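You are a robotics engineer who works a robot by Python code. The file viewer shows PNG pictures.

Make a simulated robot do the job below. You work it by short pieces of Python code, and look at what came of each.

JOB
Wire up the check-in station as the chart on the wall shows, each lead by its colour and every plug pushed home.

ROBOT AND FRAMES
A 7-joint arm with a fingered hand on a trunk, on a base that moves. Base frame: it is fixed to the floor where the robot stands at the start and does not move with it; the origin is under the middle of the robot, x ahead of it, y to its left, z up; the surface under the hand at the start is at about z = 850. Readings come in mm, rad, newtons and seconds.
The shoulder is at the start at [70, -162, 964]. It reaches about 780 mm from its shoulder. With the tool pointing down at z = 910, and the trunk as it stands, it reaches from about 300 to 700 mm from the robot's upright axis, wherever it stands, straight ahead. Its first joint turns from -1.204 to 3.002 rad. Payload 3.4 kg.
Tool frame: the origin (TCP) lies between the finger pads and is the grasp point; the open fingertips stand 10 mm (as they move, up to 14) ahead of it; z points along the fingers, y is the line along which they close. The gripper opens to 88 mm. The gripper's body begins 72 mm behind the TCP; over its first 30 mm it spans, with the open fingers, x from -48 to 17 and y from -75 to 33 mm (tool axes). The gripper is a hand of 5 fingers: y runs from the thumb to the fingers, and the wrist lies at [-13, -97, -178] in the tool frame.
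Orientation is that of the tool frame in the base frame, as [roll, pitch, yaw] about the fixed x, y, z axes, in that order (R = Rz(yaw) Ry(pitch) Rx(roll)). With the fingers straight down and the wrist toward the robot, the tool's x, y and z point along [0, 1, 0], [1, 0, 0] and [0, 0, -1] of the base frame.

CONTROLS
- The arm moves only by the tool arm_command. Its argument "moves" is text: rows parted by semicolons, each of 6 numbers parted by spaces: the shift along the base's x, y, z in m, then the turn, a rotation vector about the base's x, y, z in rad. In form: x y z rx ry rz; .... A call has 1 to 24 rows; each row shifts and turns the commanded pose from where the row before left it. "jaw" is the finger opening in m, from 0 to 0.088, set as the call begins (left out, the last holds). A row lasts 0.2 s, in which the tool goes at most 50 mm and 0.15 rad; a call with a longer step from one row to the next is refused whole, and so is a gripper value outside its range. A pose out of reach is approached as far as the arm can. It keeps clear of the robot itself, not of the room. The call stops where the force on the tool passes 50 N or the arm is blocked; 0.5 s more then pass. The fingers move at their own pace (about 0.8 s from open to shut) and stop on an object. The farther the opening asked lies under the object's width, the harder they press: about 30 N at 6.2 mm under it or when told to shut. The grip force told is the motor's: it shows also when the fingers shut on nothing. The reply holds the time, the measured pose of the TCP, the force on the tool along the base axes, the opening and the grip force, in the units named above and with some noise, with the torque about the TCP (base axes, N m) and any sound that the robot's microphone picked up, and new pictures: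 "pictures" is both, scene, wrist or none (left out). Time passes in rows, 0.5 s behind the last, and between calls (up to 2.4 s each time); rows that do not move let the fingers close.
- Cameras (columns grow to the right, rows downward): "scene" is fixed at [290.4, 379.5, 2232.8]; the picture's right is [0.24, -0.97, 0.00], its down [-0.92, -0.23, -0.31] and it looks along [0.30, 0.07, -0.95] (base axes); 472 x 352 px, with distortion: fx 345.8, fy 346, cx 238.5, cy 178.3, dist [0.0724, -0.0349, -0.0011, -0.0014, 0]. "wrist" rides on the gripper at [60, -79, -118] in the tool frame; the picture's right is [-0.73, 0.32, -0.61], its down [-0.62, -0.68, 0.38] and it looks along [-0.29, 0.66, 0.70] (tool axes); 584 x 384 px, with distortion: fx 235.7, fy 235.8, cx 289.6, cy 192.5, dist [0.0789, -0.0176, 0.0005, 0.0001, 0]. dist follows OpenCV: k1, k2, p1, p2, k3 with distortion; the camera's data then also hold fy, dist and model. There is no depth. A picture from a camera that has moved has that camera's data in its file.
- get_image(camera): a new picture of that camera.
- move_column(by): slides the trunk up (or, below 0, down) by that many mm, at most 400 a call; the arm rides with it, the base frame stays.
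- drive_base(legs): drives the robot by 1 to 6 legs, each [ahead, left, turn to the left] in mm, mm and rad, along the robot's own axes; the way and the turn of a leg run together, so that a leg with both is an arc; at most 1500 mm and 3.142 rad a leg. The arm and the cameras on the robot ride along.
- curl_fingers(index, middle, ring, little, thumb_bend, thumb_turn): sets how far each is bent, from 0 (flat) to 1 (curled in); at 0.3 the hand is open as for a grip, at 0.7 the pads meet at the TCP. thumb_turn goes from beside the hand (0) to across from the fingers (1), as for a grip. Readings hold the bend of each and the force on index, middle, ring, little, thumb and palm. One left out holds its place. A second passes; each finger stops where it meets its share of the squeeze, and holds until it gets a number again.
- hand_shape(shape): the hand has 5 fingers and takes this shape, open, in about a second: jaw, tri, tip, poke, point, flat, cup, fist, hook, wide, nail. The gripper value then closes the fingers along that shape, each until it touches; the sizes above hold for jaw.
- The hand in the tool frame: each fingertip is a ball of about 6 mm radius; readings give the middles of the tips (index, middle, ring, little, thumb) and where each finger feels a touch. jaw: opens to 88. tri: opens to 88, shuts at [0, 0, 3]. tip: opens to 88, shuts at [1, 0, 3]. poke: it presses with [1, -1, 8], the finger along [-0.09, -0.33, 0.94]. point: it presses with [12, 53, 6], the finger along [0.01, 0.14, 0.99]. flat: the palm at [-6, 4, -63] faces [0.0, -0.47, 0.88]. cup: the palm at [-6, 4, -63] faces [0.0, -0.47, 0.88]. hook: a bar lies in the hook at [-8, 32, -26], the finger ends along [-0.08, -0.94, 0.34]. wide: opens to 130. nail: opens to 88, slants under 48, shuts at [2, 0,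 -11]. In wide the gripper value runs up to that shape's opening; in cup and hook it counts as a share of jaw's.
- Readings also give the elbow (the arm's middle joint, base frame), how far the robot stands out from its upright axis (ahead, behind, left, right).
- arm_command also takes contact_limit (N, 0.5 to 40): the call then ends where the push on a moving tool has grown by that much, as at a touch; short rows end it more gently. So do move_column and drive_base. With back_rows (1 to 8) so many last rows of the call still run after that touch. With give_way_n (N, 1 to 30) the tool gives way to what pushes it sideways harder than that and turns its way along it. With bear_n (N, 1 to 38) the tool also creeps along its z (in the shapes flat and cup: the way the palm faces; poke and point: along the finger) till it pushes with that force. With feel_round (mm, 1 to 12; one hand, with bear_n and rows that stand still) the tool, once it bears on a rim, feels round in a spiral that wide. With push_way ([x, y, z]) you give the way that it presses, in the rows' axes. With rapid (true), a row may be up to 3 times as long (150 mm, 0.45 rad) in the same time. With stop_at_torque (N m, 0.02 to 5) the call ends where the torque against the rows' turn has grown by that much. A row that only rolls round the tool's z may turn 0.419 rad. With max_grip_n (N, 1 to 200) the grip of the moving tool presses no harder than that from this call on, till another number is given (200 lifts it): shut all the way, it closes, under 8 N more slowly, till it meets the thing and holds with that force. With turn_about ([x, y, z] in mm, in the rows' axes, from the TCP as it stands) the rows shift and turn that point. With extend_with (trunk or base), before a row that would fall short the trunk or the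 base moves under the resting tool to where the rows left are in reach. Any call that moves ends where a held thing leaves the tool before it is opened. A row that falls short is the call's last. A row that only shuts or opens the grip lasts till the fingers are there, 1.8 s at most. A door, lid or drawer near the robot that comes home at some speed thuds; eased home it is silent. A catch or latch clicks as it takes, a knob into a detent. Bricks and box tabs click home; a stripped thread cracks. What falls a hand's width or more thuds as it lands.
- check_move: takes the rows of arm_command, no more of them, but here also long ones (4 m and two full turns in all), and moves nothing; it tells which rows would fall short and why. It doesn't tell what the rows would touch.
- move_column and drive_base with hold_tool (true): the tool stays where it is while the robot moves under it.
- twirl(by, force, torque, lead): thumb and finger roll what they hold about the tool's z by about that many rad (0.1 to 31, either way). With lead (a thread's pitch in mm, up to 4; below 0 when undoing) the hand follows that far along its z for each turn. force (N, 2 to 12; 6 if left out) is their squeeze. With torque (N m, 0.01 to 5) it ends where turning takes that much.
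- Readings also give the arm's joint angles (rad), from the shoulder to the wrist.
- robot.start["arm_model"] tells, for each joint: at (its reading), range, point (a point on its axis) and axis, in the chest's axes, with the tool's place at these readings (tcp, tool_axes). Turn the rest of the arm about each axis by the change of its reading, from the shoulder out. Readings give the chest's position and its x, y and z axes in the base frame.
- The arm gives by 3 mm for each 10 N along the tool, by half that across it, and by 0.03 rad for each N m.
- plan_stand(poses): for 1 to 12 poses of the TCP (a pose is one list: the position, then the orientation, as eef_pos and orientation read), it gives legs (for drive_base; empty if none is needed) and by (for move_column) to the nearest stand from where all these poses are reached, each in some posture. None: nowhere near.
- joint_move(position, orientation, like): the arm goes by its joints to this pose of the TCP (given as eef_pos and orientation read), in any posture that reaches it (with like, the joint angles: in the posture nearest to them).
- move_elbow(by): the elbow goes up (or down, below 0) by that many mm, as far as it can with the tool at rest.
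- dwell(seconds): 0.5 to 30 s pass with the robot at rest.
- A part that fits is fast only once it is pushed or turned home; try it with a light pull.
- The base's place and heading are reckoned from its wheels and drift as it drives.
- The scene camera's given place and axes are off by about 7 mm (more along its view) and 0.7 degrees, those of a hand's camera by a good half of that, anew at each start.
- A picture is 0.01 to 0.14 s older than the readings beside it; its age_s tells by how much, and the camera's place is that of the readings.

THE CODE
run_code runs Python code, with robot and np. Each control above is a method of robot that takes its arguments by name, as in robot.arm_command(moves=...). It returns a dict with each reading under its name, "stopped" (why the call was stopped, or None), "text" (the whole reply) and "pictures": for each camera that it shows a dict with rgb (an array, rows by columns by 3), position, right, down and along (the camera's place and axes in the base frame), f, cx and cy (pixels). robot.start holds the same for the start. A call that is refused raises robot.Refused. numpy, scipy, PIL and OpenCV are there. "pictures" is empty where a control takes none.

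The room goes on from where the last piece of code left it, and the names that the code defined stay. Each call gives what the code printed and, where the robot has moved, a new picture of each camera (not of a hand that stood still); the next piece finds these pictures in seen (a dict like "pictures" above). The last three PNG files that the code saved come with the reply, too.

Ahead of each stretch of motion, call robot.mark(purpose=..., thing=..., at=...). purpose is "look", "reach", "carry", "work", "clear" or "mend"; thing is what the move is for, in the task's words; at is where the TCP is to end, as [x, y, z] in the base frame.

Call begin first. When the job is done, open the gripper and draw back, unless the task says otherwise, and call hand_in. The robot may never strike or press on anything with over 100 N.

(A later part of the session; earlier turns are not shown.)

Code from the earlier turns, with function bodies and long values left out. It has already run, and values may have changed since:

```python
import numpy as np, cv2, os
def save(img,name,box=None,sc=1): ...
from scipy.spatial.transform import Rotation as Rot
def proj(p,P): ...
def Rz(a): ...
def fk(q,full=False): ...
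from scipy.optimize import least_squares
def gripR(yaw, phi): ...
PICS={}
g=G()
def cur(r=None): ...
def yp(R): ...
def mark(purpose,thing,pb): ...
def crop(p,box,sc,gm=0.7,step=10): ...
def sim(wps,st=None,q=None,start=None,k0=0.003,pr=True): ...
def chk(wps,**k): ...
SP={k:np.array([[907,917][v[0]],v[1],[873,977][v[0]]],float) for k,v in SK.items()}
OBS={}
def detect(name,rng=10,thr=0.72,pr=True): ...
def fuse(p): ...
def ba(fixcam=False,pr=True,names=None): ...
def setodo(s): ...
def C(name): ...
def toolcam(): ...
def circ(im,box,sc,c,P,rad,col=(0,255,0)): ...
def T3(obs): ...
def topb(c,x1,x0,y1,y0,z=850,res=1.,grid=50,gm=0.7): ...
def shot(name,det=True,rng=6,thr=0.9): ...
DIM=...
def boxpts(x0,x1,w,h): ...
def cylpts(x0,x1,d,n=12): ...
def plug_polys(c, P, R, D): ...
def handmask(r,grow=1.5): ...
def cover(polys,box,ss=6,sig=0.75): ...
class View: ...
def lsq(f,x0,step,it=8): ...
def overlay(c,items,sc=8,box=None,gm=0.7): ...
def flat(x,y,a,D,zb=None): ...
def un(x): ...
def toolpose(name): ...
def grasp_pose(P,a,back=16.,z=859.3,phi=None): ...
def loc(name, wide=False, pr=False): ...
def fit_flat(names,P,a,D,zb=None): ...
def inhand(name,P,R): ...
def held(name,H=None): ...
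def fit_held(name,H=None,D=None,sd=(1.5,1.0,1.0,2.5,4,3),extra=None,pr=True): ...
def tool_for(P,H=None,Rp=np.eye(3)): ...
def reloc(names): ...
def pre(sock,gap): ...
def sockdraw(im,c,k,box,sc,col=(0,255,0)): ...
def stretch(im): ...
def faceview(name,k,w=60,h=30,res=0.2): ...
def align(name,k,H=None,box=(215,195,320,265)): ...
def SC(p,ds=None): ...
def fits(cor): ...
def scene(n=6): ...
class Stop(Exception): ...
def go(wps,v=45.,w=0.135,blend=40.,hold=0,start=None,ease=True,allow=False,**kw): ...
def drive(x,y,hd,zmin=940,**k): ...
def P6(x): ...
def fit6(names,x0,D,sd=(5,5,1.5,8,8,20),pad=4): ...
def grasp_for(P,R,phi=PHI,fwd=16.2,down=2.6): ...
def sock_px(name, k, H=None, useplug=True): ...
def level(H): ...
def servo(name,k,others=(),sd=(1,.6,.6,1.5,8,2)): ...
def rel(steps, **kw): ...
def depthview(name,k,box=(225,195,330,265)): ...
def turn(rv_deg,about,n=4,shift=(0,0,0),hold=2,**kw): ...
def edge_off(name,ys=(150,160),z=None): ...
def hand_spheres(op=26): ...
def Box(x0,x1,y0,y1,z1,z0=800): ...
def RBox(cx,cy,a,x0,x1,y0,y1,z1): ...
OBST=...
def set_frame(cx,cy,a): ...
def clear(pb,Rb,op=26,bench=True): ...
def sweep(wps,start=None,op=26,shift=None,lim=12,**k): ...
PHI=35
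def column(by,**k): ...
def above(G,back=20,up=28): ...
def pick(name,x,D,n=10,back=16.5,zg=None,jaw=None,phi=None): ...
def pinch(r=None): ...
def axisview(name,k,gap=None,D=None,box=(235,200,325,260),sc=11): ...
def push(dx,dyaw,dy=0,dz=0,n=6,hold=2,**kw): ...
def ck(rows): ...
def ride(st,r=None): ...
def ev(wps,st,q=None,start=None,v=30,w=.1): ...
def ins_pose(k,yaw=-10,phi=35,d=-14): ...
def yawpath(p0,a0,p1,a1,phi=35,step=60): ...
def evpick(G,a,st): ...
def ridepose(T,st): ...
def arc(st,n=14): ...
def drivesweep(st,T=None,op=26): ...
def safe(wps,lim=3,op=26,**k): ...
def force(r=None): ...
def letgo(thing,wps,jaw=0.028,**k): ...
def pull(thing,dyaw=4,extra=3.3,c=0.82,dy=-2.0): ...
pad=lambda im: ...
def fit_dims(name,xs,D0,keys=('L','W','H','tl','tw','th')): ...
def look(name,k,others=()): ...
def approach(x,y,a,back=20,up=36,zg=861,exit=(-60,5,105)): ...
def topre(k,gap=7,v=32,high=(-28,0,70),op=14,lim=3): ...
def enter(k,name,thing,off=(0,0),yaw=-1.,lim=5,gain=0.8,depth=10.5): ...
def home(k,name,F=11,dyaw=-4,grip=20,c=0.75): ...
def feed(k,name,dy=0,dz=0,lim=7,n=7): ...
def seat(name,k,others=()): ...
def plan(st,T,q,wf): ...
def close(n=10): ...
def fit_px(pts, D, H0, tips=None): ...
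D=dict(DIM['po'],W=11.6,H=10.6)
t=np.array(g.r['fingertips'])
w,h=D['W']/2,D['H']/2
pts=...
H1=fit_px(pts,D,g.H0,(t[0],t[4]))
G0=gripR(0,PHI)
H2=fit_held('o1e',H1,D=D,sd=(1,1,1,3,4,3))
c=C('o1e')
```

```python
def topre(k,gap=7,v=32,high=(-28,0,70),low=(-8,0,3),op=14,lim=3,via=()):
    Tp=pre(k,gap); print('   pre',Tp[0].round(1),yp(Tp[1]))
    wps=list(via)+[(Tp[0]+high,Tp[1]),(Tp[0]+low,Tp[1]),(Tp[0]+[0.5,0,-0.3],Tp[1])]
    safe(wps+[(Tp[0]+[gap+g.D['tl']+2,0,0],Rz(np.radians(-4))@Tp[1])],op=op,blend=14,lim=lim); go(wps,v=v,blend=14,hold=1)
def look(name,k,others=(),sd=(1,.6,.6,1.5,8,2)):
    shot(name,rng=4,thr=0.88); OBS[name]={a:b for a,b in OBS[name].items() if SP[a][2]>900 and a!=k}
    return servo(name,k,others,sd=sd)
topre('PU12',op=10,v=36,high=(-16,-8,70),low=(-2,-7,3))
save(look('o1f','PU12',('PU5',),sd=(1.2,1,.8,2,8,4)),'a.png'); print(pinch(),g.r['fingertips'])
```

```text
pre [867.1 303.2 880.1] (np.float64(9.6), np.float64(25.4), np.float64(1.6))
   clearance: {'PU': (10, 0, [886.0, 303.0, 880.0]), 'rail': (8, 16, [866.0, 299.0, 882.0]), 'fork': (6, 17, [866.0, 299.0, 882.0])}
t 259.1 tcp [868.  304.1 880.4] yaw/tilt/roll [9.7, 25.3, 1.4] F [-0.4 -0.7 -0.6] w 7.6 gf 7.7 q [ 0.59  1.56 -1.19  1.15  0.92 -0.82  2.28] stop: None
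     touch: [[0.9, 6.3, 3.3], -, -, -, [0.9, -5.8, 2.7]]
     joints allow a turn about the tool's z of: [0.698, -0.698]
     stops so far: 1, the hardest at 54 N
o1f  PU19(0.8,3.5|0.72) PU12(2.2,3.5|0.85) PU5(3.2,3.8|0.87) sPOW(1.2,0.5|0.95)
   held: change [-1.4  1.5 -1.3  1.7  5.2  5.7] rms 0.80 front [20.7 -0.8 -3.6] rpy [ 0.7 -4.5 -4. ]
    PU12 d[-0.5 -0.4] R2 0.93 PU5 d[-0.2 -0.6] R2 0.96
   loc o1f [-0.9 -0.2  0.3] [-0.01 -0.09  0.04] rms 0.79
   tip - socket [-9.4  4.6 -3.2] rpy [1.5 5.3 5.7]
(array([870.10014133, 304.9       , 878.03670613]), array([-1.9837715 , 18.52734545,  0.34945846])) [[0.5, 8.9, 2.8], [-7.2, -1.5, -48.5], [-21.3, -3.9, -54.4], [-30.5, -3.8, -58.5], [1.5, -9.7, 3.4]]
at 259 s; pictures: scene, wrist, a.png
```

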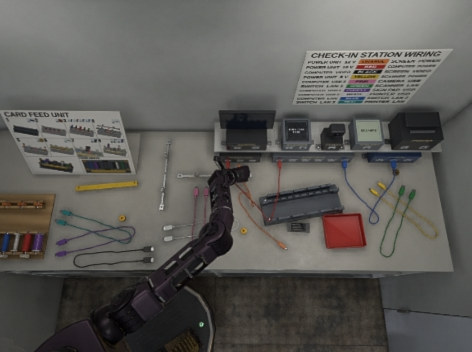

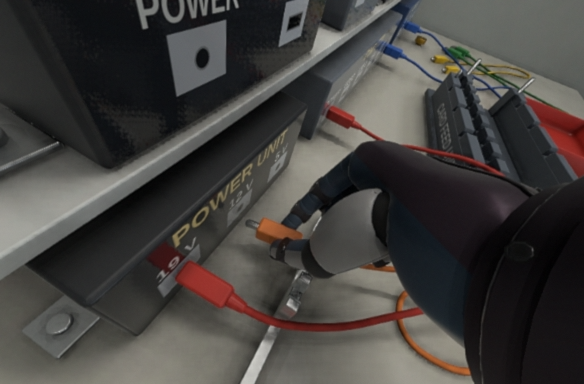

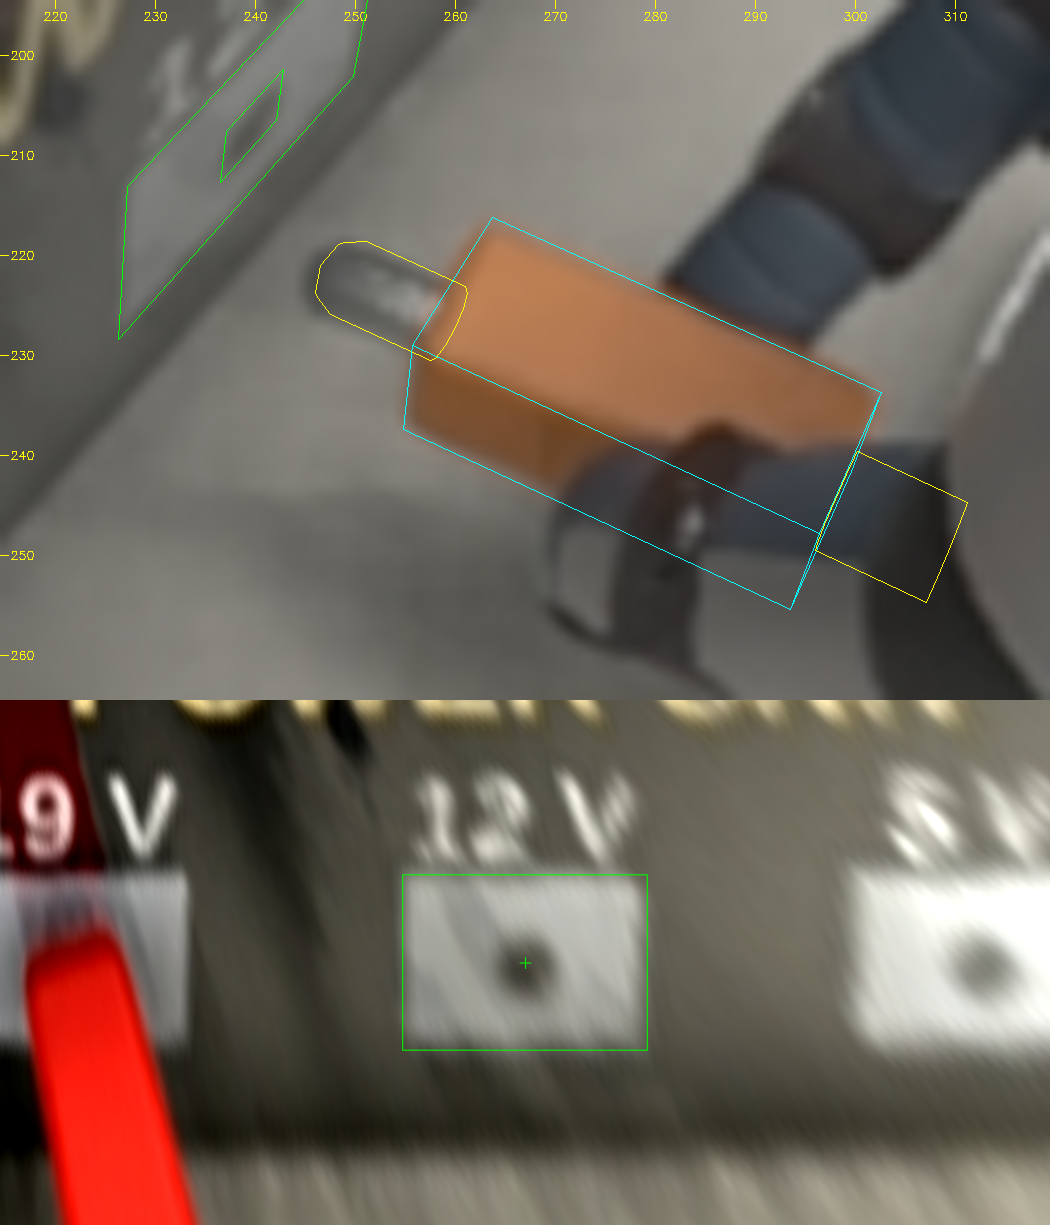

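```python
x,e=fit6(['o1f'],np.r_[SP['PU19']-[1,0,0],0,0,0],dict(DIM['p'],tl=0.5),sd=(4,1,1,3,3,8),pad=3); print('red seat',(x-np.r_[SP['PU19'],0,0,0]).round(1),e)
b=axisview('o1f','PU19',0,D=DIM['p'],box=(155,245,245,310),sc=8)
g.H0=level(g.H)
a=enter('PU12','o1f','orange lead plug into POWER UNIT 12V',yaw=-2,gain=0.9,lim=4,depth=8)
save(np.hstack([a,b]),'a.png')
```

```text
red seat [-1.5 -0.2 -0.3 -4.4 -0.9  3. ] 0.6171898485781533
   corr [ 9.4 -4.6  3.2] [ 0.  -4.7 -7. ]
t 261.5 tcp [880.6 302.2 880.6] yaw/tilt/roll [2.6, 30.3, 1.0] F [-0.6 -2.1 -0.2] w 7.6 gf 8.1 q [ 0.61  1.5  -1.16  1.1   0.82 -0.88  2.44] stop: stopped in row 9: the force on the tool changed by as much as was asked; the commanded pose now lies on the row's line, as far along as the tool got
     touch: [[0.9, 5.8, 3.8], -, -, -, [0.2, -5.7, 1.9]]
     joints allow a turn about the tool's z of: [0.698, -0.873]
     stops so far: 1, the hardest at 54 N
     stopped in row 9: the force on the tool changed by as much as was asked; the commanded pose now lies on the row's line, as far along as the tool got
   gap 7.2 depth 2.7 off [-0.2 -0.9] rpy [ 1.5  1.  -1. ] pinch [881.8 302.9 878.4]
at 262 s; pictures: scene, wrist, a.png
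```

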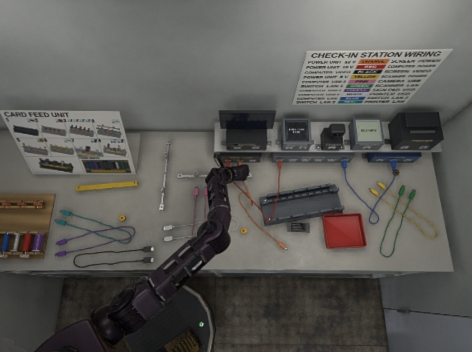

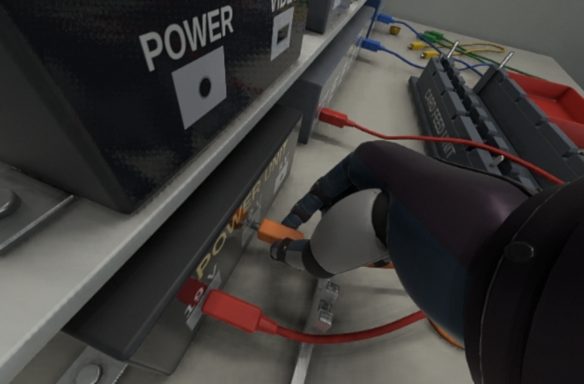

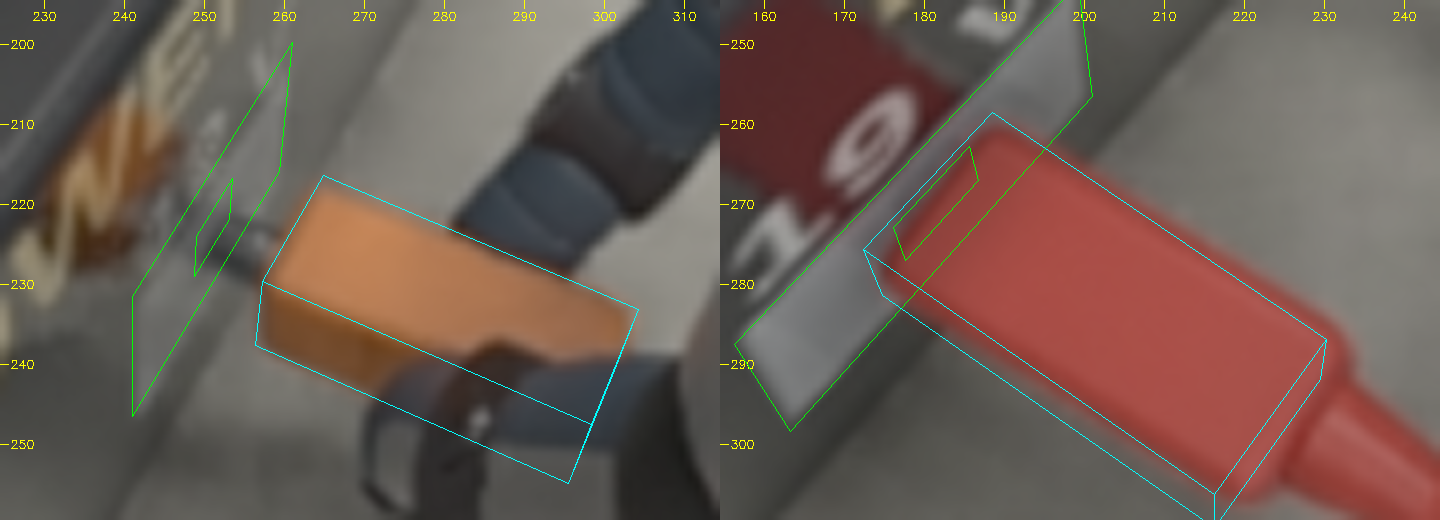

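```python
r=push(7,-3,dy=0.6,dz=0.4,n=5,hold=1,max_grip_n=12,jaw=0.0)
def depth(k,name):
    shot(name,det=False); OBS[name]={}; PICS[name]['nz']=g.nz
    H=fit_held(name,g.H,D=dict(g.D,tl=2),sd=(2,.6,.6,1.5,4,3),pr=False); Pn,Rn=held(name,H); g.gap=gap=SP[k][0]-Pn[0]
    print('   gap %.1f depth %.1f'%(gap,g.D['tl']-gap),'off',(Pn-SP[k])[1:].round(1),'rpy',Rot.from_matrix(Rn).as_euler('xyz',degrees=True).round(1),'pinch',pinch()[0].round(1))
    return axisview(name,k,gap,box=(225,195,315,260),sc=8)
a=depth('PU12','o1g')
if g.gap<5.8: a=np.hstack([a,home('PU12','o1h',F=11,dyaw=-5,grip=16)])
save(a,'a.png')
```

```text
t 263.0 tcp [884.2 302.5 881.8] yaw/tilt/roll [-0.4, 30.2, 1.1] F [-9.2 -0.2  0.8] w 8.3 gf 12.5 q [ 0.64  1.46 -1.14  1.04  0.82 -0.94  2.43] stop: None
     touch: [[-0.3, 6.9, 3.3], -, -, -, [-2.1, -5.7, 1.6]]
     joints allow a turn about the tool's z of: [0.524, -1.047]
     stops so far: 1, the hardest at 54 N
    [11.5, 0.1, 0.0, 0.0, 11.2, 0.0] [1.3, 9.5, 2.9] [-2.1, -9.1, 2.3] M [ 0.022  0.046 -0.03 ]
   pinch [885.1 302.3 879.3] line 9.5
   gap 5.6 depth 4.3 off [-0.6  0.8] rpy [ 1.4  2.  -1.8] pinch [885.1 302.3 879.3]
t 265.0 tcp [889.9 303.8 881.6] yaw/tilt/roll [-5.6, 29.8, 0.8] F [-13.2   0.7  -1.6] w 8.3 gf 16.1 q [ 0.69  1.38 -1.11  0.95  0.8  -1.03  2.41] stop: None
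     mean force: [-12.74, -2.98, -1.13]
     touch: [[0.9, 7.4, 2.8], -, -, -, [-0.4, -5.1, 2.0]]
     joints allow a turn about the tool's z of: [0.524, -1.222]
     heard: snap
     stops so far: 1, the hardest at 54 N
    [15.1, 0.0, 0.0, 0.1, 15.5, 0.0] [1.3, 9.5, 2.9] [-1.7, -8.1, 1.2] M [ 0.005  0.061 -0.03 ]
   pinch [890.6 303.  879.7] line 5.5
at 265 s; pictures: scene, wrist, a.png
```

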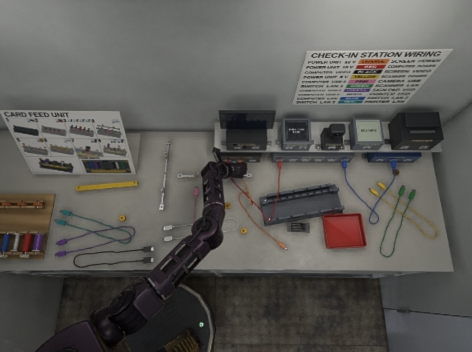

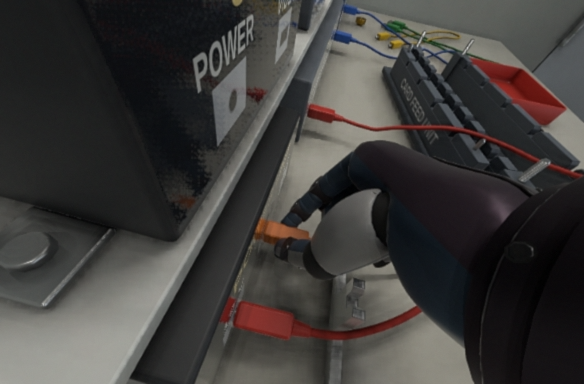

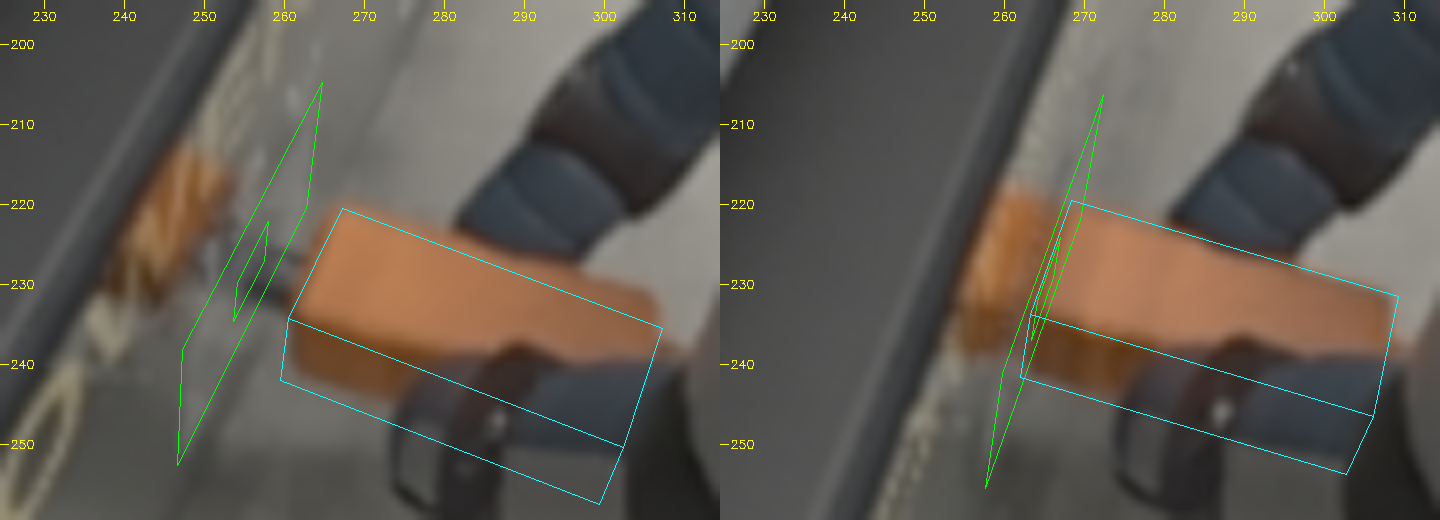

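```python
pull('orange lead plug',dyaw=6,extra=3,c=0.8)
p_,R_=cur(); letgo('orange lead plug',[(p_+[-22,0,55],R_)],jaw=0.026)
a=seat('o1i','PU12'); save(a,'a.png')
sc=scene(10); save(topb(sc,960,460,500,0,z=856,res=0.5),'b.png')
```

```text
t 266.3 tcp [883.2 305.  880.2] yaw/tilt/roll [0.9, 30.1, 1.0] F [ 5.3 -0.2 -1.7] w 7.5 gf 16.0 q [ 0.61  1.48 -1.14  1.09  0.82 -0.92  2.45] stop: None
     mean force: [4.15, 1.75, -1.34]
     touch: [[2.5, 6.5, 3.1], -, -, -, [5.2, -5.4, 1.7]]
     joints allow a turn about the tool's z of: [0.698, -1.047]
     stops so far: 1, the hardest at 54 N
    [12.9, 0.0, 0.0, 0.1, 13.4, 0.1] [1.9, 9.5, 2.3] [4.9, -8.7, 2.4] M [-0.022 -0.005  0.04 ]
   pinch [887.3 304.7 879.9] line -7.4
   PULL 4.5 N, pinch moved -3.3
t 267.2 tcp [880.5 303.2 880.9] yaw/tilt/roll [0.6, 30.1, 0.8] F [0.4 0.  0.4] w 24.1 gf 0.0 q [ 0.61  1.48 -1.14  1.08  0.82 -0.92  2.44] stop: None
     joints allow a turn about the tool's z of: [0.698, -1.047]
     stops so far: 1, the hardest at 54 N
    [0.0, 0.1, 0.0, 0.0, 0.1, 0.1] [1.0, 19.5, 3.2] [2.8, -20.6, 3.2]
o1i  sPOW(0.8,-0.2|0.96)
   seat PU12 [-0.8 -1.4 -2.6  6.9 -1.1 -0.2] 0.76
at 267 s; pictures: scene, wrist, a.png, b.png
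```

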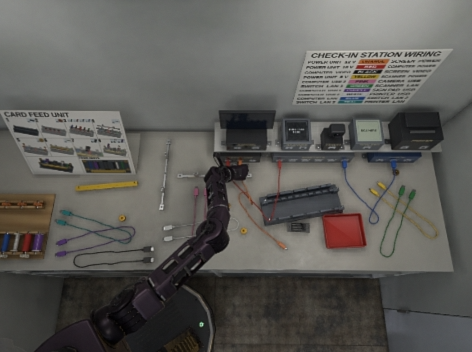

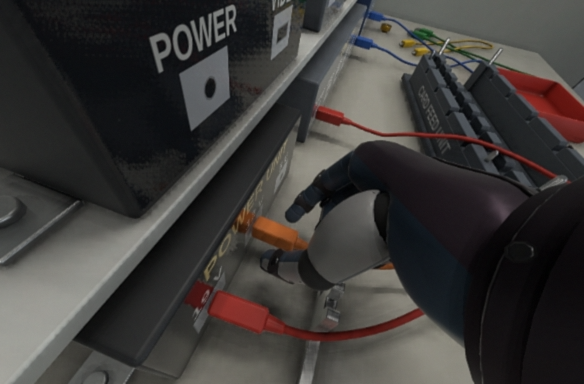

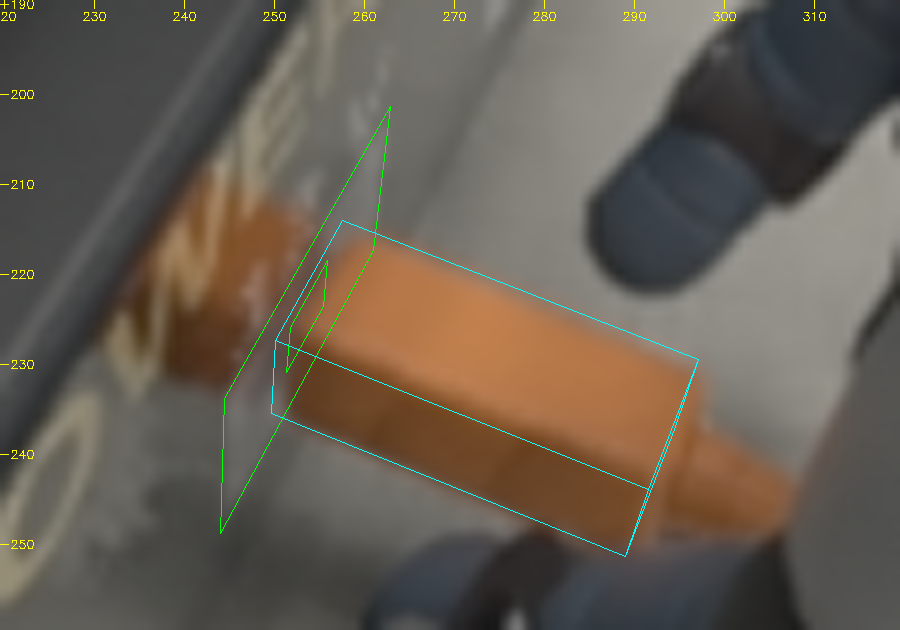

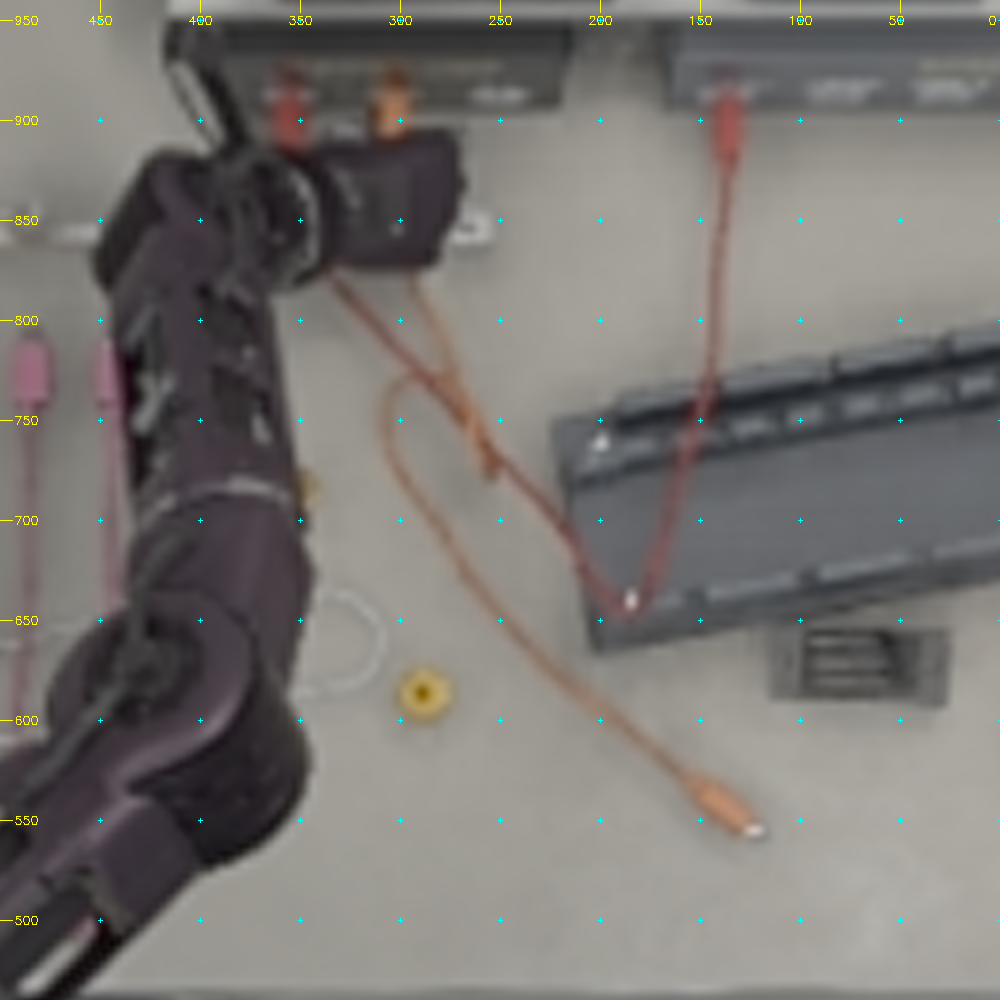

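```python
ims=[]
for n in ('o1h','o1i'):
    c=C(n); row=[]
    for k in ('PU19','PU12','cPOW'):
        uv=proj(c,[SP[k]])[0].astype(int); box=[uv[0]-18,uv[1]-20,uv[0]+22,uv[1]+20]; im=crop(c,box,12); sockdraw(im,c,k,box,12); row.append(im)
        print(n,k,'px/mm',np.linalg.norm(np.diff(proj(c,[SP[k],SP[k]-[1,0,0]]),axis=0)).round(2))
    ims.append(np.hstack(row))
save(np.vstack(ims),'a.png')
```

```text
o1h PU19 px/mm 1.89
o1h PU12 px/mm 1.46
o1h cPOW px/mm 0.88
o1i PU19 px/mm 1.84
o1i PU12 px/mm 1.44
o1i cPOW px/mm 0.88
at 267 s; pictures: a.png
```

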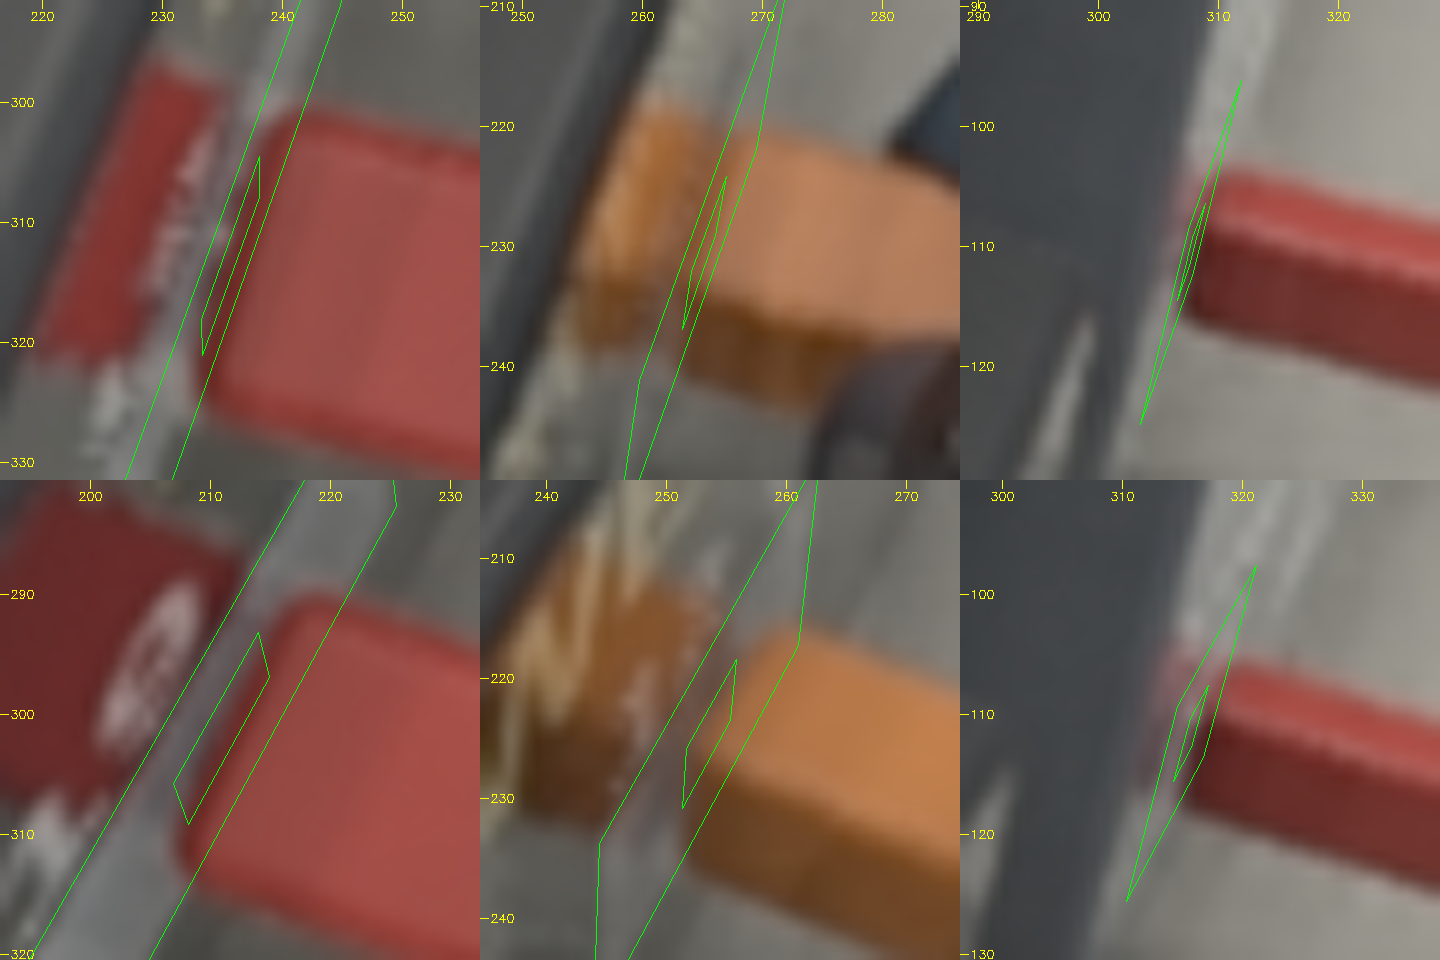

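```python
qT=np.array([0.84,2.34,-1.55,2.41,0.28,-0.59,2.6]); 
def chestpose(q,st):
    p,R=fk(q); Rn=Rz(np.radians(st[2])); return Rn@p+[st[0],st[1],st[3]],Rn@R
def search(P,a,phi,xs,ys,hds,czs,top=10):
    G=grasp_pose([P[0],P[1],0],a,19,860.5,phi); A=above(G,8,38); res=[]
    for x in xs:
      for y in ys:
        for hd in hds:
          for cz in czs:
            st=(x,y,hd,cz); s=chestpose(qT,st); a0=yp(s[1])[0]
            wps=yawpath(s[0],a0,A[0]+[0,0,50],a,phi=phi)+[A,G]; o=ev(wps,st,q=qT,start=s)
            if len(o)==len(wps) and max(k[0] for k in o)<3: res.append((round(min(min(k[1] for k in o[1:]),min(k[2] for k in o)-0.5),2),st,o[-1][3].round(2)))
    for r_ in sorted(res,key=lambda a:-a[0])[:top]: print(r_)
search((547,128),232,25,(180,),(40,120,200,280),(60,80,100),(1187,1260))
print(); search((540,645),270,25,(180,),(450,550,650,750,850),(60,85,110),(1187,1280,1370))
```

```text
(np.float64(0.26), (180, 40, 80, 1260), array([ 0.83,  1.62, -1.9 ,  1.69, -0.53,  0.83,  1.37]))
(np.float64(0.26), (180, 200, 60, 1260), array([ 0.75,  1.6 , -1.78,  1.73, -0.8 ,  0.96,  1.35]))
(np.float64(0.25), (180, 120, 60, 1260), array([ 0.63,  1.46, -1.48,  1.72, -0.92,  1.01,  1.61]))
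(np.float64(0.21), (180, 280, 60, 1260), array([ 0.86,  1.7 , -2.06,  1.66, -0.71,  0.97,  1.07]))
(np.float64(0.2), (180, 40, 80, 1187), array([ 0.69,  1.82, -1.61,  1.88, -0.61,  0.93,  1.53]))
(np.float64(0.19), (180, 120, 80, 1260), array([ 1.06,  1.76, -2.28,  1.72, -0.5 ,  0.83,  1.16]))
(np.float64(0.15), (180, 200, 60, 1187), array([ 0.58,  1.79, -1.48,  1.92, -0.81,  1.06,  1.45]))
(np.float64(0.14), (180, 40, 60, 1260), array([ 0.56,  1.26, -1.18,  1.63, -1.07,  1.15,  1.85]))
(np.float64(0.14), (180, 120, 60, 1187), array([ 0.46,  1.62, -1.15,  1.9 , -0.9 ,  1.11,  1.73]))
(np.float64(0.14), (180, 120, 80, 1187), array([ 0.86,  1.97, -1.92,  1.91, -0.62,  0.94,  1.33]))

(np.float64(0.35), (180, 550, 85, 1370), array([ 0.83,  1.19, -2.12,  1.36, -0.66,  0.87,  1.05]))
(np.float64(0.28), (180, 750, 60, 1370), array([ 0.78,  1.2 , -2.06,  1.52, -1.15,  0.91,  1.14]))
(np.float64(0.24), (180, 850, 60, 1370), array([ 0.72,  1.29, -2.25,  1.48, -1.  ,  0.74,  0.86]))
(np.float64(0.23), (180, 450, 85, 1370), array([ 0.81,  1.02, -1.87,  1.07, -0.75,  1.12,  1.18]))
(np.float64(0.22), (180, 450, 110, 1280), array([ 1.03,  1.63, -2.33,  1.49, -0.42,  0.96,  0.95]))
(np.float64(0.22), (180, 650, 85, 1370), array([ 0.73,  1.29, -2.26,  1.48, -0.53,  0.68,  0.81]))
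(np.float64(0.21), (180, 550, 85, 1280), array([ 0.72,  1.49, -1.73,  1.71, -0.98,  1.02,  1.36]))
(np.float64(0.21), (180, 650, 85, 1280), array([ 0.82,  1.63, -2.1 ,  1.83, -0.95,  0.83,  1.16]))
(np.float64(0.2), (180, 650, 60, 1370), array([ 0.81,  1.04, -1.88,  1.43, -1.18,  1.08,  1.3 ]))
(np.float64(0.17), (180, 850, 60, 1280), array([ 0.59,  1.62, -1.88,  1.83, -1.29,  0.95,  1.06]))
at 267 s; pictures: none, as the robot has not moved
```

```python
p_,R_=cur(); st=(180,200,60); T=(np.array([725,180,960.]),gripR(72,30)); T0=ridepose(T,st); print(T0[0],yp(T0[1]))
ex=[(p_+[-4,0,30],R_),(np.array([825,310,960.]),gripR(8,30)),T0]; safe(ex); 
G=grasp_pose([547,128,0],232,19,860.5,25); A=above(G,8,38)
mark('reach','orange lead plug',G[0]); go(ex); column(75); assert drivesweep(st)>20; drive(*st)
shot('o2a',rng=10,thr=0.85); reloc(['o2a'])
w2=yawpath(cur()[0],yp(cur()[1])[0],A[0]+[0,0,50],232,phi=26)+[A]; sim(w2+[G]); safe(w2+[G]); go(w2,hold=1)
shot('o2b',det=False); x,e=fit_flat(['o2b'],[547,128,0],232,DIM['po']); print(x,e)
save(overlay(C('o2b'),[flat(*x,DIM['po'])+(DIM['po'],)]),'a.png')
```

```text
[668.56772923 458.90085854 960.        ] (np.float64(47.7), np.float64(30.0), np.float64(-0.0))
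   clearance: all over 12
t 270.3 tcp [670.9 458.3 960.1] yaw/tilt/roll [47.6, 30.0, 0.3] F [-0.  -0.1 -0.3] w 25.7 gf 0.1 q [ 0.89  2.2  -1.66  2.38  0.18 -0.74  2.67] stop: None
     joints allow a turn about the tool's z of: [2.618, -6.283]
     stops so far: 1, the hardest at 54 N
t 271.8 tcp [ 670.5  457.9 1034.6] yaw/tilt/roll [47.7, 30.1, 0.2] F [-0.8 -0.1  0.1] w 25.7 gf 0.0 q [ 0.88  2.2  -1.65  2.39  0.19 -0.74  2.66] stop: None
     stops so far: 1, the hardest at 54 N
   drive: clearance (107, 'f_pinRL', 0, [719.0, 200.0, 1035.0]) base x max 180 hand [[670.0, 458.0, 1035.0], [686.0, 305.0, 1035.0], [727.0, 180.0, 1035.0]]
t 274.9 tcp [ 731.5  184.3 1034.8] yaw/tilt/roll [71.8, 30.0, 0.2] F [-0.1  0.1 -0.3] w 25.7 gf 0.0 q [ 0.88  2.2  -1.65  2.39  0.19 -0.74  2.66] stop: None
     stops so far: 1, the hardest at 54 N
   stand [ 188.7  202.5   60.2 1262. ]
o2a  PU19(-2.8,3.5|0.74) PU12(-2.0,3.2|0.62) PU5(-1.2,2.5|0.97) sPOW(-1.8,1.8|0.99) sVID(-1.2,1.5|0.98)
   odo 0.11 [4.1 2.3 0. ] rms 0.15
   [ 674.  173. 1006.] err 0.0 marg 0.12 [ 1.04  2.26 -1.86  2.11 -0.31  0.19  2.31] elbow [ 505.  -80. 1344.] low 1344.0
   [619. 161. 977.] err 0.0 marg 0.30 [ 1.13  2.06 -1.89  1.86 -0.52  0.88  1.84] elbow [ 552.  -58. 1307.] low 1307.0
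   [564. 149. 948.] err 0.0 marg 0.24 [ 0.99  1.82 -1.76  1.94 -0.91  1.17  1.57] elbow [ 605.   -7. 1285.] low 1285.0
   [564. 149. 898.] err 0.0 marg 0.24 [ 0.93  1.7  -1.86  1.84 -0.87  1.03  1.45] elbow [ 622.   16. 1264.] low 1264.0
   [559. 143. 860.] err 0.0 marg 0.38 [ 0.89  1.61 -1.94  1.75 -0.81  0.93  1.35] elbow [ 633.   34. 1245.] low 1245.0
   clearance: {'f_pinFL': (10, 22, [559.0, 143.0, 860.0])}
t 280.2 tcp [564.  145.8 899. ] yaw/tilt/roll [-127.6, 25.2, 0.0] F [ 0.5 -1.6  0.7] w 25.7 gf 0.1 q [ 1.03  1.71 -1.94  1.84 -0.89  1.04  1.47] stop: None
     joints allow a turn about the tool's z of: [0.873, -0.698]
     stops so far: 1, the hardest at 54 N
t 280.6 tcp [565.6 147.4 898.8] yaw/tilt/roll [-127.6, 25.1, 0.1] F [ 0.5 -0.6 -0.9] w 25.7 gf 0.1 q [ 1.03  1.7  -1.94  1.84 -0.89  1.04  1.46] stop: None
     mean force: [0.06, -0.16, -0.67]
     joints allow a turn about the tool's z of: [0.873, -0.698]
     stops so far: 1, the hardest at 54 N
[548.28245386 127.32794416 230.57300036] 0.6022603895582309
at 281 s; pictures: scene, wrist, a.png
```

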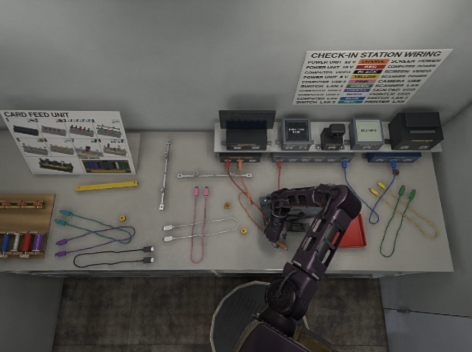

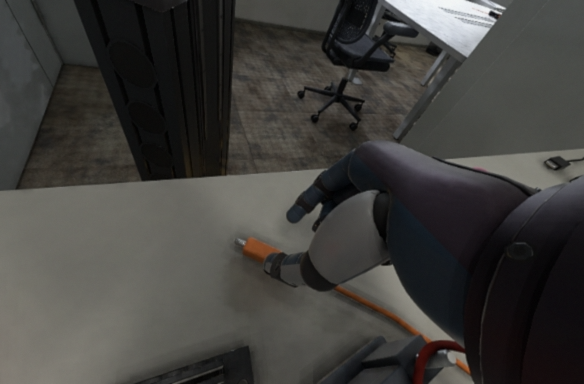

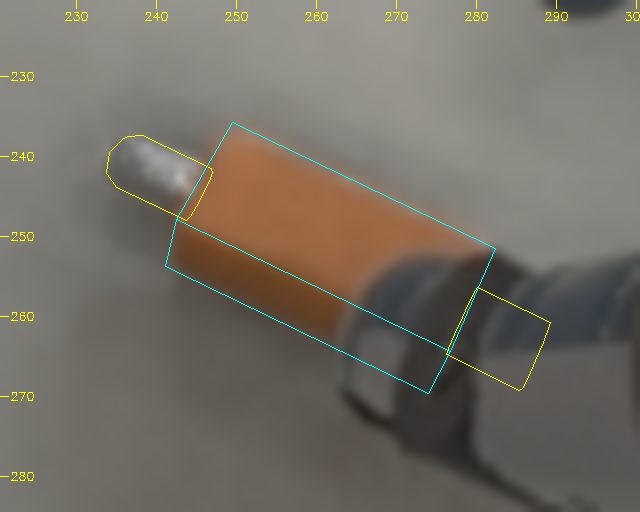

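```python
G=grasp_pose([x[0],x[1],0],x[2],19,860.0,26); assert sweep([G],op=26)>3
im=pick('o2b',x,DIM['po'],n=8,back=19,zg=860.0,phi=26)
print(pinch()); save(im,'a.png')
assert g.r['gripper_force']>5 and g.r['grip_width']>5
p_,R_=cur(); st=(183,712,36)
T0=(np.array([750,150,1050.]),gripR(50,27))
wps=[(p_+[-2,-2,50],R_)]+yawpath(p_+[0,0,115],231,T0[0],50,phi=27,step=50)
safe(wps,op=12); q1,_,_=sim(wps); assert drivesweep(st,T0,12)>20
```

```text
clearance: {'f_pinFL': (6, 22, [560.0, 142.0, 860.0])}
t 281.9 tcp [559.2 142.  860.8] yaw/tilt/roll [-129.6, 25.8, -0.1] F [ 0.9 -0.5  4.1] w 25.7 gf 0.0 q [ 0.96  1.6  -2.02  1.74 -0.79  0.94  1.35] stop: None
     touch: [[-4.2, 20.4, 9.7], -, -, -, [-4.2, -21.8, 10.8]]
     joints allow a turn about the tool's z of: [0.873, -2.094]
     stops so far: 1, the hardest at 54 N
t 282.7 tcp [560.7 141.6 859.6] yaw/tilt/roll [-129.6, 25.8, -0.1] F [0.8 1.3 5.3] w 11.3 gf 0.2 q [ 0.96  1.6  -2.02  1.74 -0.78  0.94  1.35] stop: None
     mean force: [-0.29, 0.67, 4.08]
     touch: [[1.2, 4.9, 2.9], -, -, -, [-3.2, -13.7, 9.0]]
     joints allow a turn about the tool's z of: [0.873, -2.094]
     stops so far: 1, the hardest at 54 N
t 283.8 tcp [560.8 141.1 859.1] yaw/tilt/roll [-129.6, 25.8, -0.0] F [ 1.7 -0.7  3.1] w 9.5 gf 7.9 q [ 0.96  1.6  -2.02  1.74 -0.79  0.93  1.35] stop: None
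     mean force: [1.42, -0.06, 2.98]
     touch: [[1.0, 4.0, 2.6], -, -, -, [-0.4, -10.2, 4.2]]
     joints allow a turn about the tool's z of: [0.873, -2.094]
     stops so far: 1, the hardest at 54 N
    [6.8, 0.0, 0.1, 0.1, 10.0, 0.1] [1.7, 7.4, 3.8] [1.2, -12.2, 2.1]
    [6.8, 0.0, 0.1, 0.1, 10.0, 0.1] [1.7, 7.4, 3.8] [1.2, -12.2, 2.1]
o2b_g 
   held: change [ 0.9  4.1 -0.2 -1.5  0.6 -0.7] rms 0.87 front [19.7  3.3  0.1] rpy [-1.4 -8.6 -0.6]
(array([560.96610749, 137.60838573, 857.0756912 ]), array([ 15.87016956, -11.56475127,   1.30163217]))
   clearance: {'f_pinFL': (6, 22, [561.0, 141.0, 859.0])}
   [559. 139. 909.] err 0.0 marg 0.36 [ 1.01  1.75 -1.93  1.87 -0.88  1.05  1.47] elbow [ 614.    3. 1271.] low 1243.0
   [608. 143. 993.] err 0.0 marg 0.36 [ 1.04  2.08 -1.82  1.86 -0.51  0.99  1.75] elbow [ 550.  -56. 1322.] low 1271.0
   [ 655.  146. 1012.] err 0.0 marg 0.29 [ 1.05  2.28 -1.88  1.98 -0.23  0.52  2.03] elbow [ 500.  -82. 1347.] low 1322.0
   [ 703.  148. 1031.] err 0.0 marg 0.20 [ 0.98  2.36 -1.82  2.26  0.07 -0.21  2.32] elbow [ 482.  -83. 1369.] low 1347.0
   [ 750.  150. 1050.] err 0.0 marg 0.12 [ 0.95  2.17 -1.55  2.39  0.53 -1.1   2.66] elbow [ 536.  -58. 1352.] low 1352.0
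   drive: clearance (122, 'f_pinRL', 16, [731.0, 191.0, 1050.0]) base x max 187 hand [[750.0, 150.0, 1050.0], [695.0, 299.0, 1050.0], [676.0, 434.0, 1050.0]]
at 284 s; pictures: scene, wrist, a.png
```

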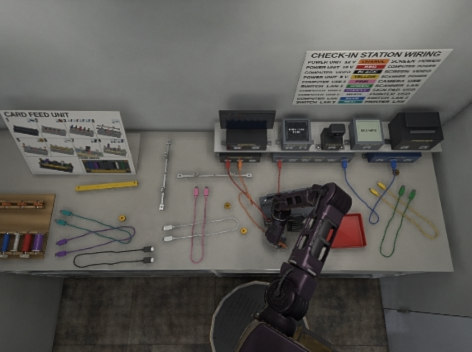

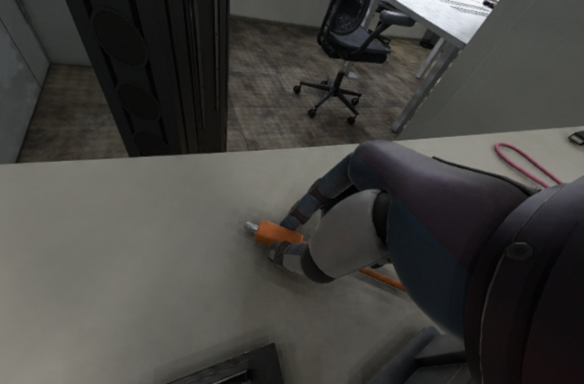

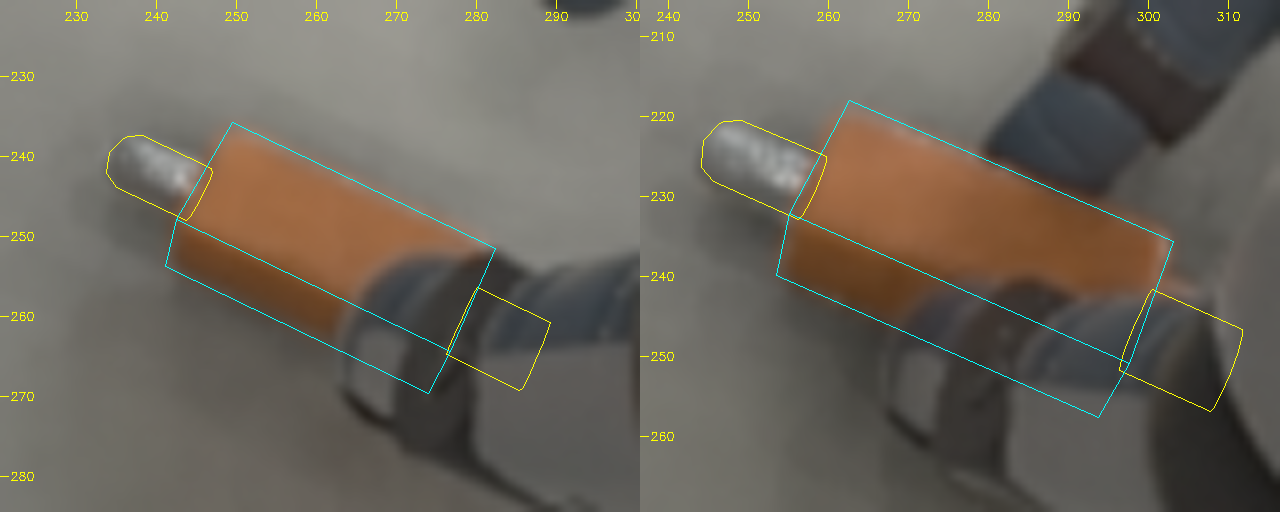

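```python
mark('carry','orange lead plug',[885,314,975]); go(wps,blend=30); drive(*st)
shot('o2c',rng=10,thr=0.9); reloc(['o2c']); H=fit_held('o2c',g.H0,sd=(1.2,1.5,.8,2,8,4)); print(g.r['fingertips'])
sc=scene(8); save(topb(sc,960,460,600,0,z=855,res=0.7),'b.png')
save(overlay(C('o2c'),[held('o2c',H)+(g.D,)]),'a.png')
```

```text
t 289.1 tcp [ 739.3  149.4 1046.7] yaw/tilt/roll [58.6, 26.9, -0.0] F [-0.5  0.3  0.1] w 9.6 gf 4.0 q [ 0.85  2.23 -1.57  2.41  0.4  -0.92  2.68] stop: None
     touch: [[0.5, 3.4, 1.4], -, -, -, [1.1, -7.8, 2.1]]
     joints allow a turn about the tool's z of: [1.222, -6.283]
     stops so far: 1, the hardest at 54 N
t 290.1 tcp [ 748.1  149.4 1050.6] yaw/tilt/roll [49.8, 26.9, 0.3] F [-0.3  0.3 -0.2] w 5.1 gf 3.0 q [ 0.84  2.18 -1.5   2.4   0.52 -1.07  2.73] stop: None
     touch: [[1.9, 4.2, 3.6], -, -, -, [1.8, -8.2, 3.6]]
     joints allow a turn about the tool's z of: [0.873, -6.283]
     stops so far: 1, the hardest at 54 N
t 293.5 tcp [ 676.5  436.3 1050.1] yaw/tilt/roll [26.0, 27.0, 0.2] F [ 0.2 -0.9 -0.4] w 2.5 gf 3.7 q [ 0.84  2.18 -1.5   2.4   0.52 -1.07  2.73] stop: None
     touch: [[1.2, 4.5, 4.0], -, -, -, [0.7, -7.8, 3.4]]
     stops so far: 1, the hardest at 54 N
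   stand [ 183.5  712.2   36.4 1263.9]
o2c  PU19(3.5,5.0|0.80) PU12(4.5,4.5|0.57) PU5(4.8,4.5|0.97) cPOW(7.0,4.2|0.52) cVID(7.0,4.0|0.89) USB1(7.8,3.8|0.86) USB2(8.2,3.8|0.84) USB3(9.2,3.5|0.80) cLAN(8.5,1.0|0.43) LAN1(10.0,2.5|0.67) LAN2(8.2,0.5|0.46) LAN3(10.0,1.8|0.51) sPOW(4.0,2.5|0.99) sVID(4.8,2.2|0.98) scPOW(6.0,2.0|0.97) scLAN(6.8,2.0|0.96) cam(8.0,1.8|0.95) sign(8.8,1.5|0.91) prUSB(9.8,1.2|0.82) prLAN(9.8,1.2|0.59)
   odo 0.22 [ 0.5 -0.3  0. ] rms 0.36
   held: change [  2.5  -0.1   0.2  -0.3 -43.2   5.5] rms 1.10 front [17.   4.3  9.6] rpy [ -1.6 -51.7   5.8]
[[0.4, 5.0, 2.6], [-7.1, -3.2, -46.5], [-20.5, -4.4, -52.4], [-30.2, -5.9, -56.1], [1.3, -9.5, 3.3]]
at 293 s; pictures: scene, wrist, b.png, a.png
```

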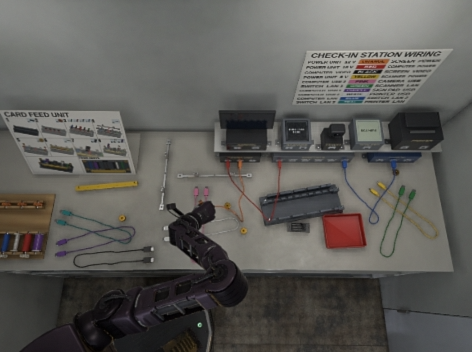

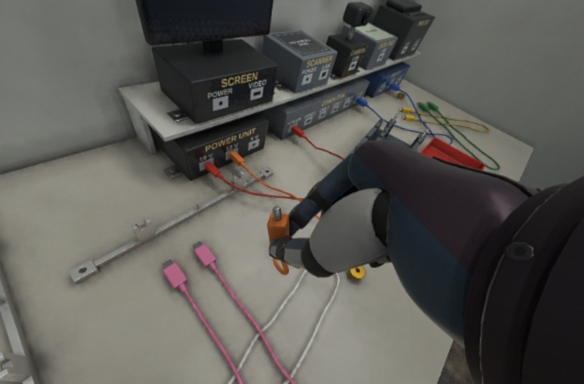

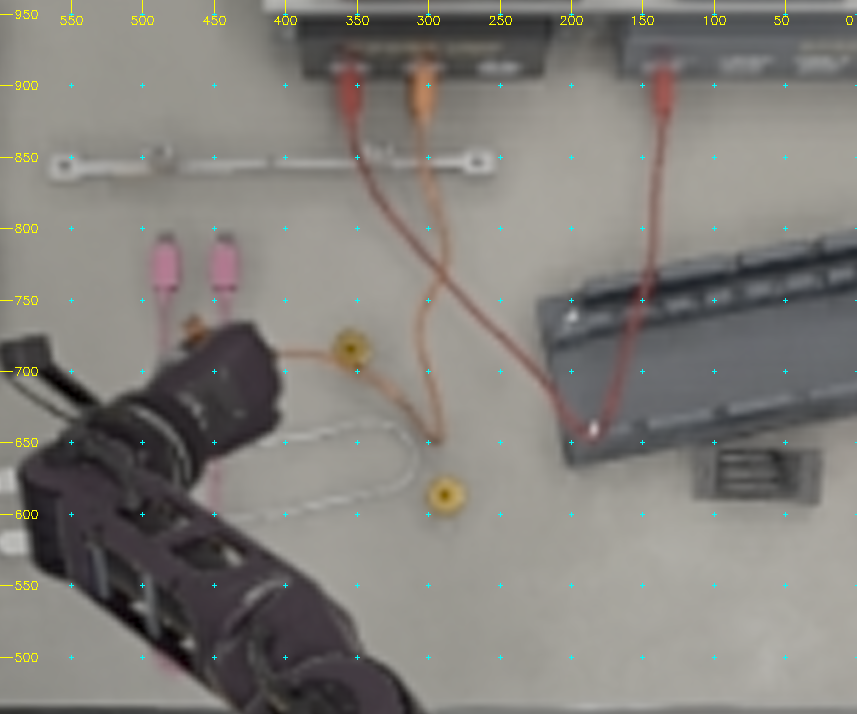

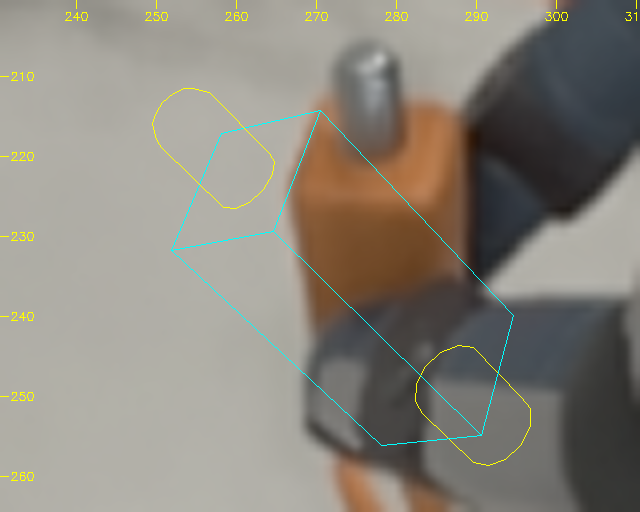

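```python
OBST['nut2']=RBox(717,355,0,-12,12,-12,12,864); OBST['nut3']=RBox(613,288,0,-12,12,-12,12,864); OBST['nut4']=RBox(662,775,0,-12,12,-12,12,864)
R_=gripR(5,30); E=np.array([772,396,863.])
wps=[(np.array([690,405,960.]),gripR(12,30)),(np.array([745,397,885.]),R_),(E,R_)]
sweep(wps+[(E+[24,0,-2],R_)],op=26); print(chk(wps))
```

```text
clearance: {'nut2': (5, 12, [781.0, 396.0, 862.0])}
would fall short: row 5, 6, 7 (row 5: joint 3, 7 at its end (1 is at the shoulder); short by 10.0 mm and 0.017 rad; another posture of the arm reaches the last pose; with
at 293 s; pictures: scene, wrist
```

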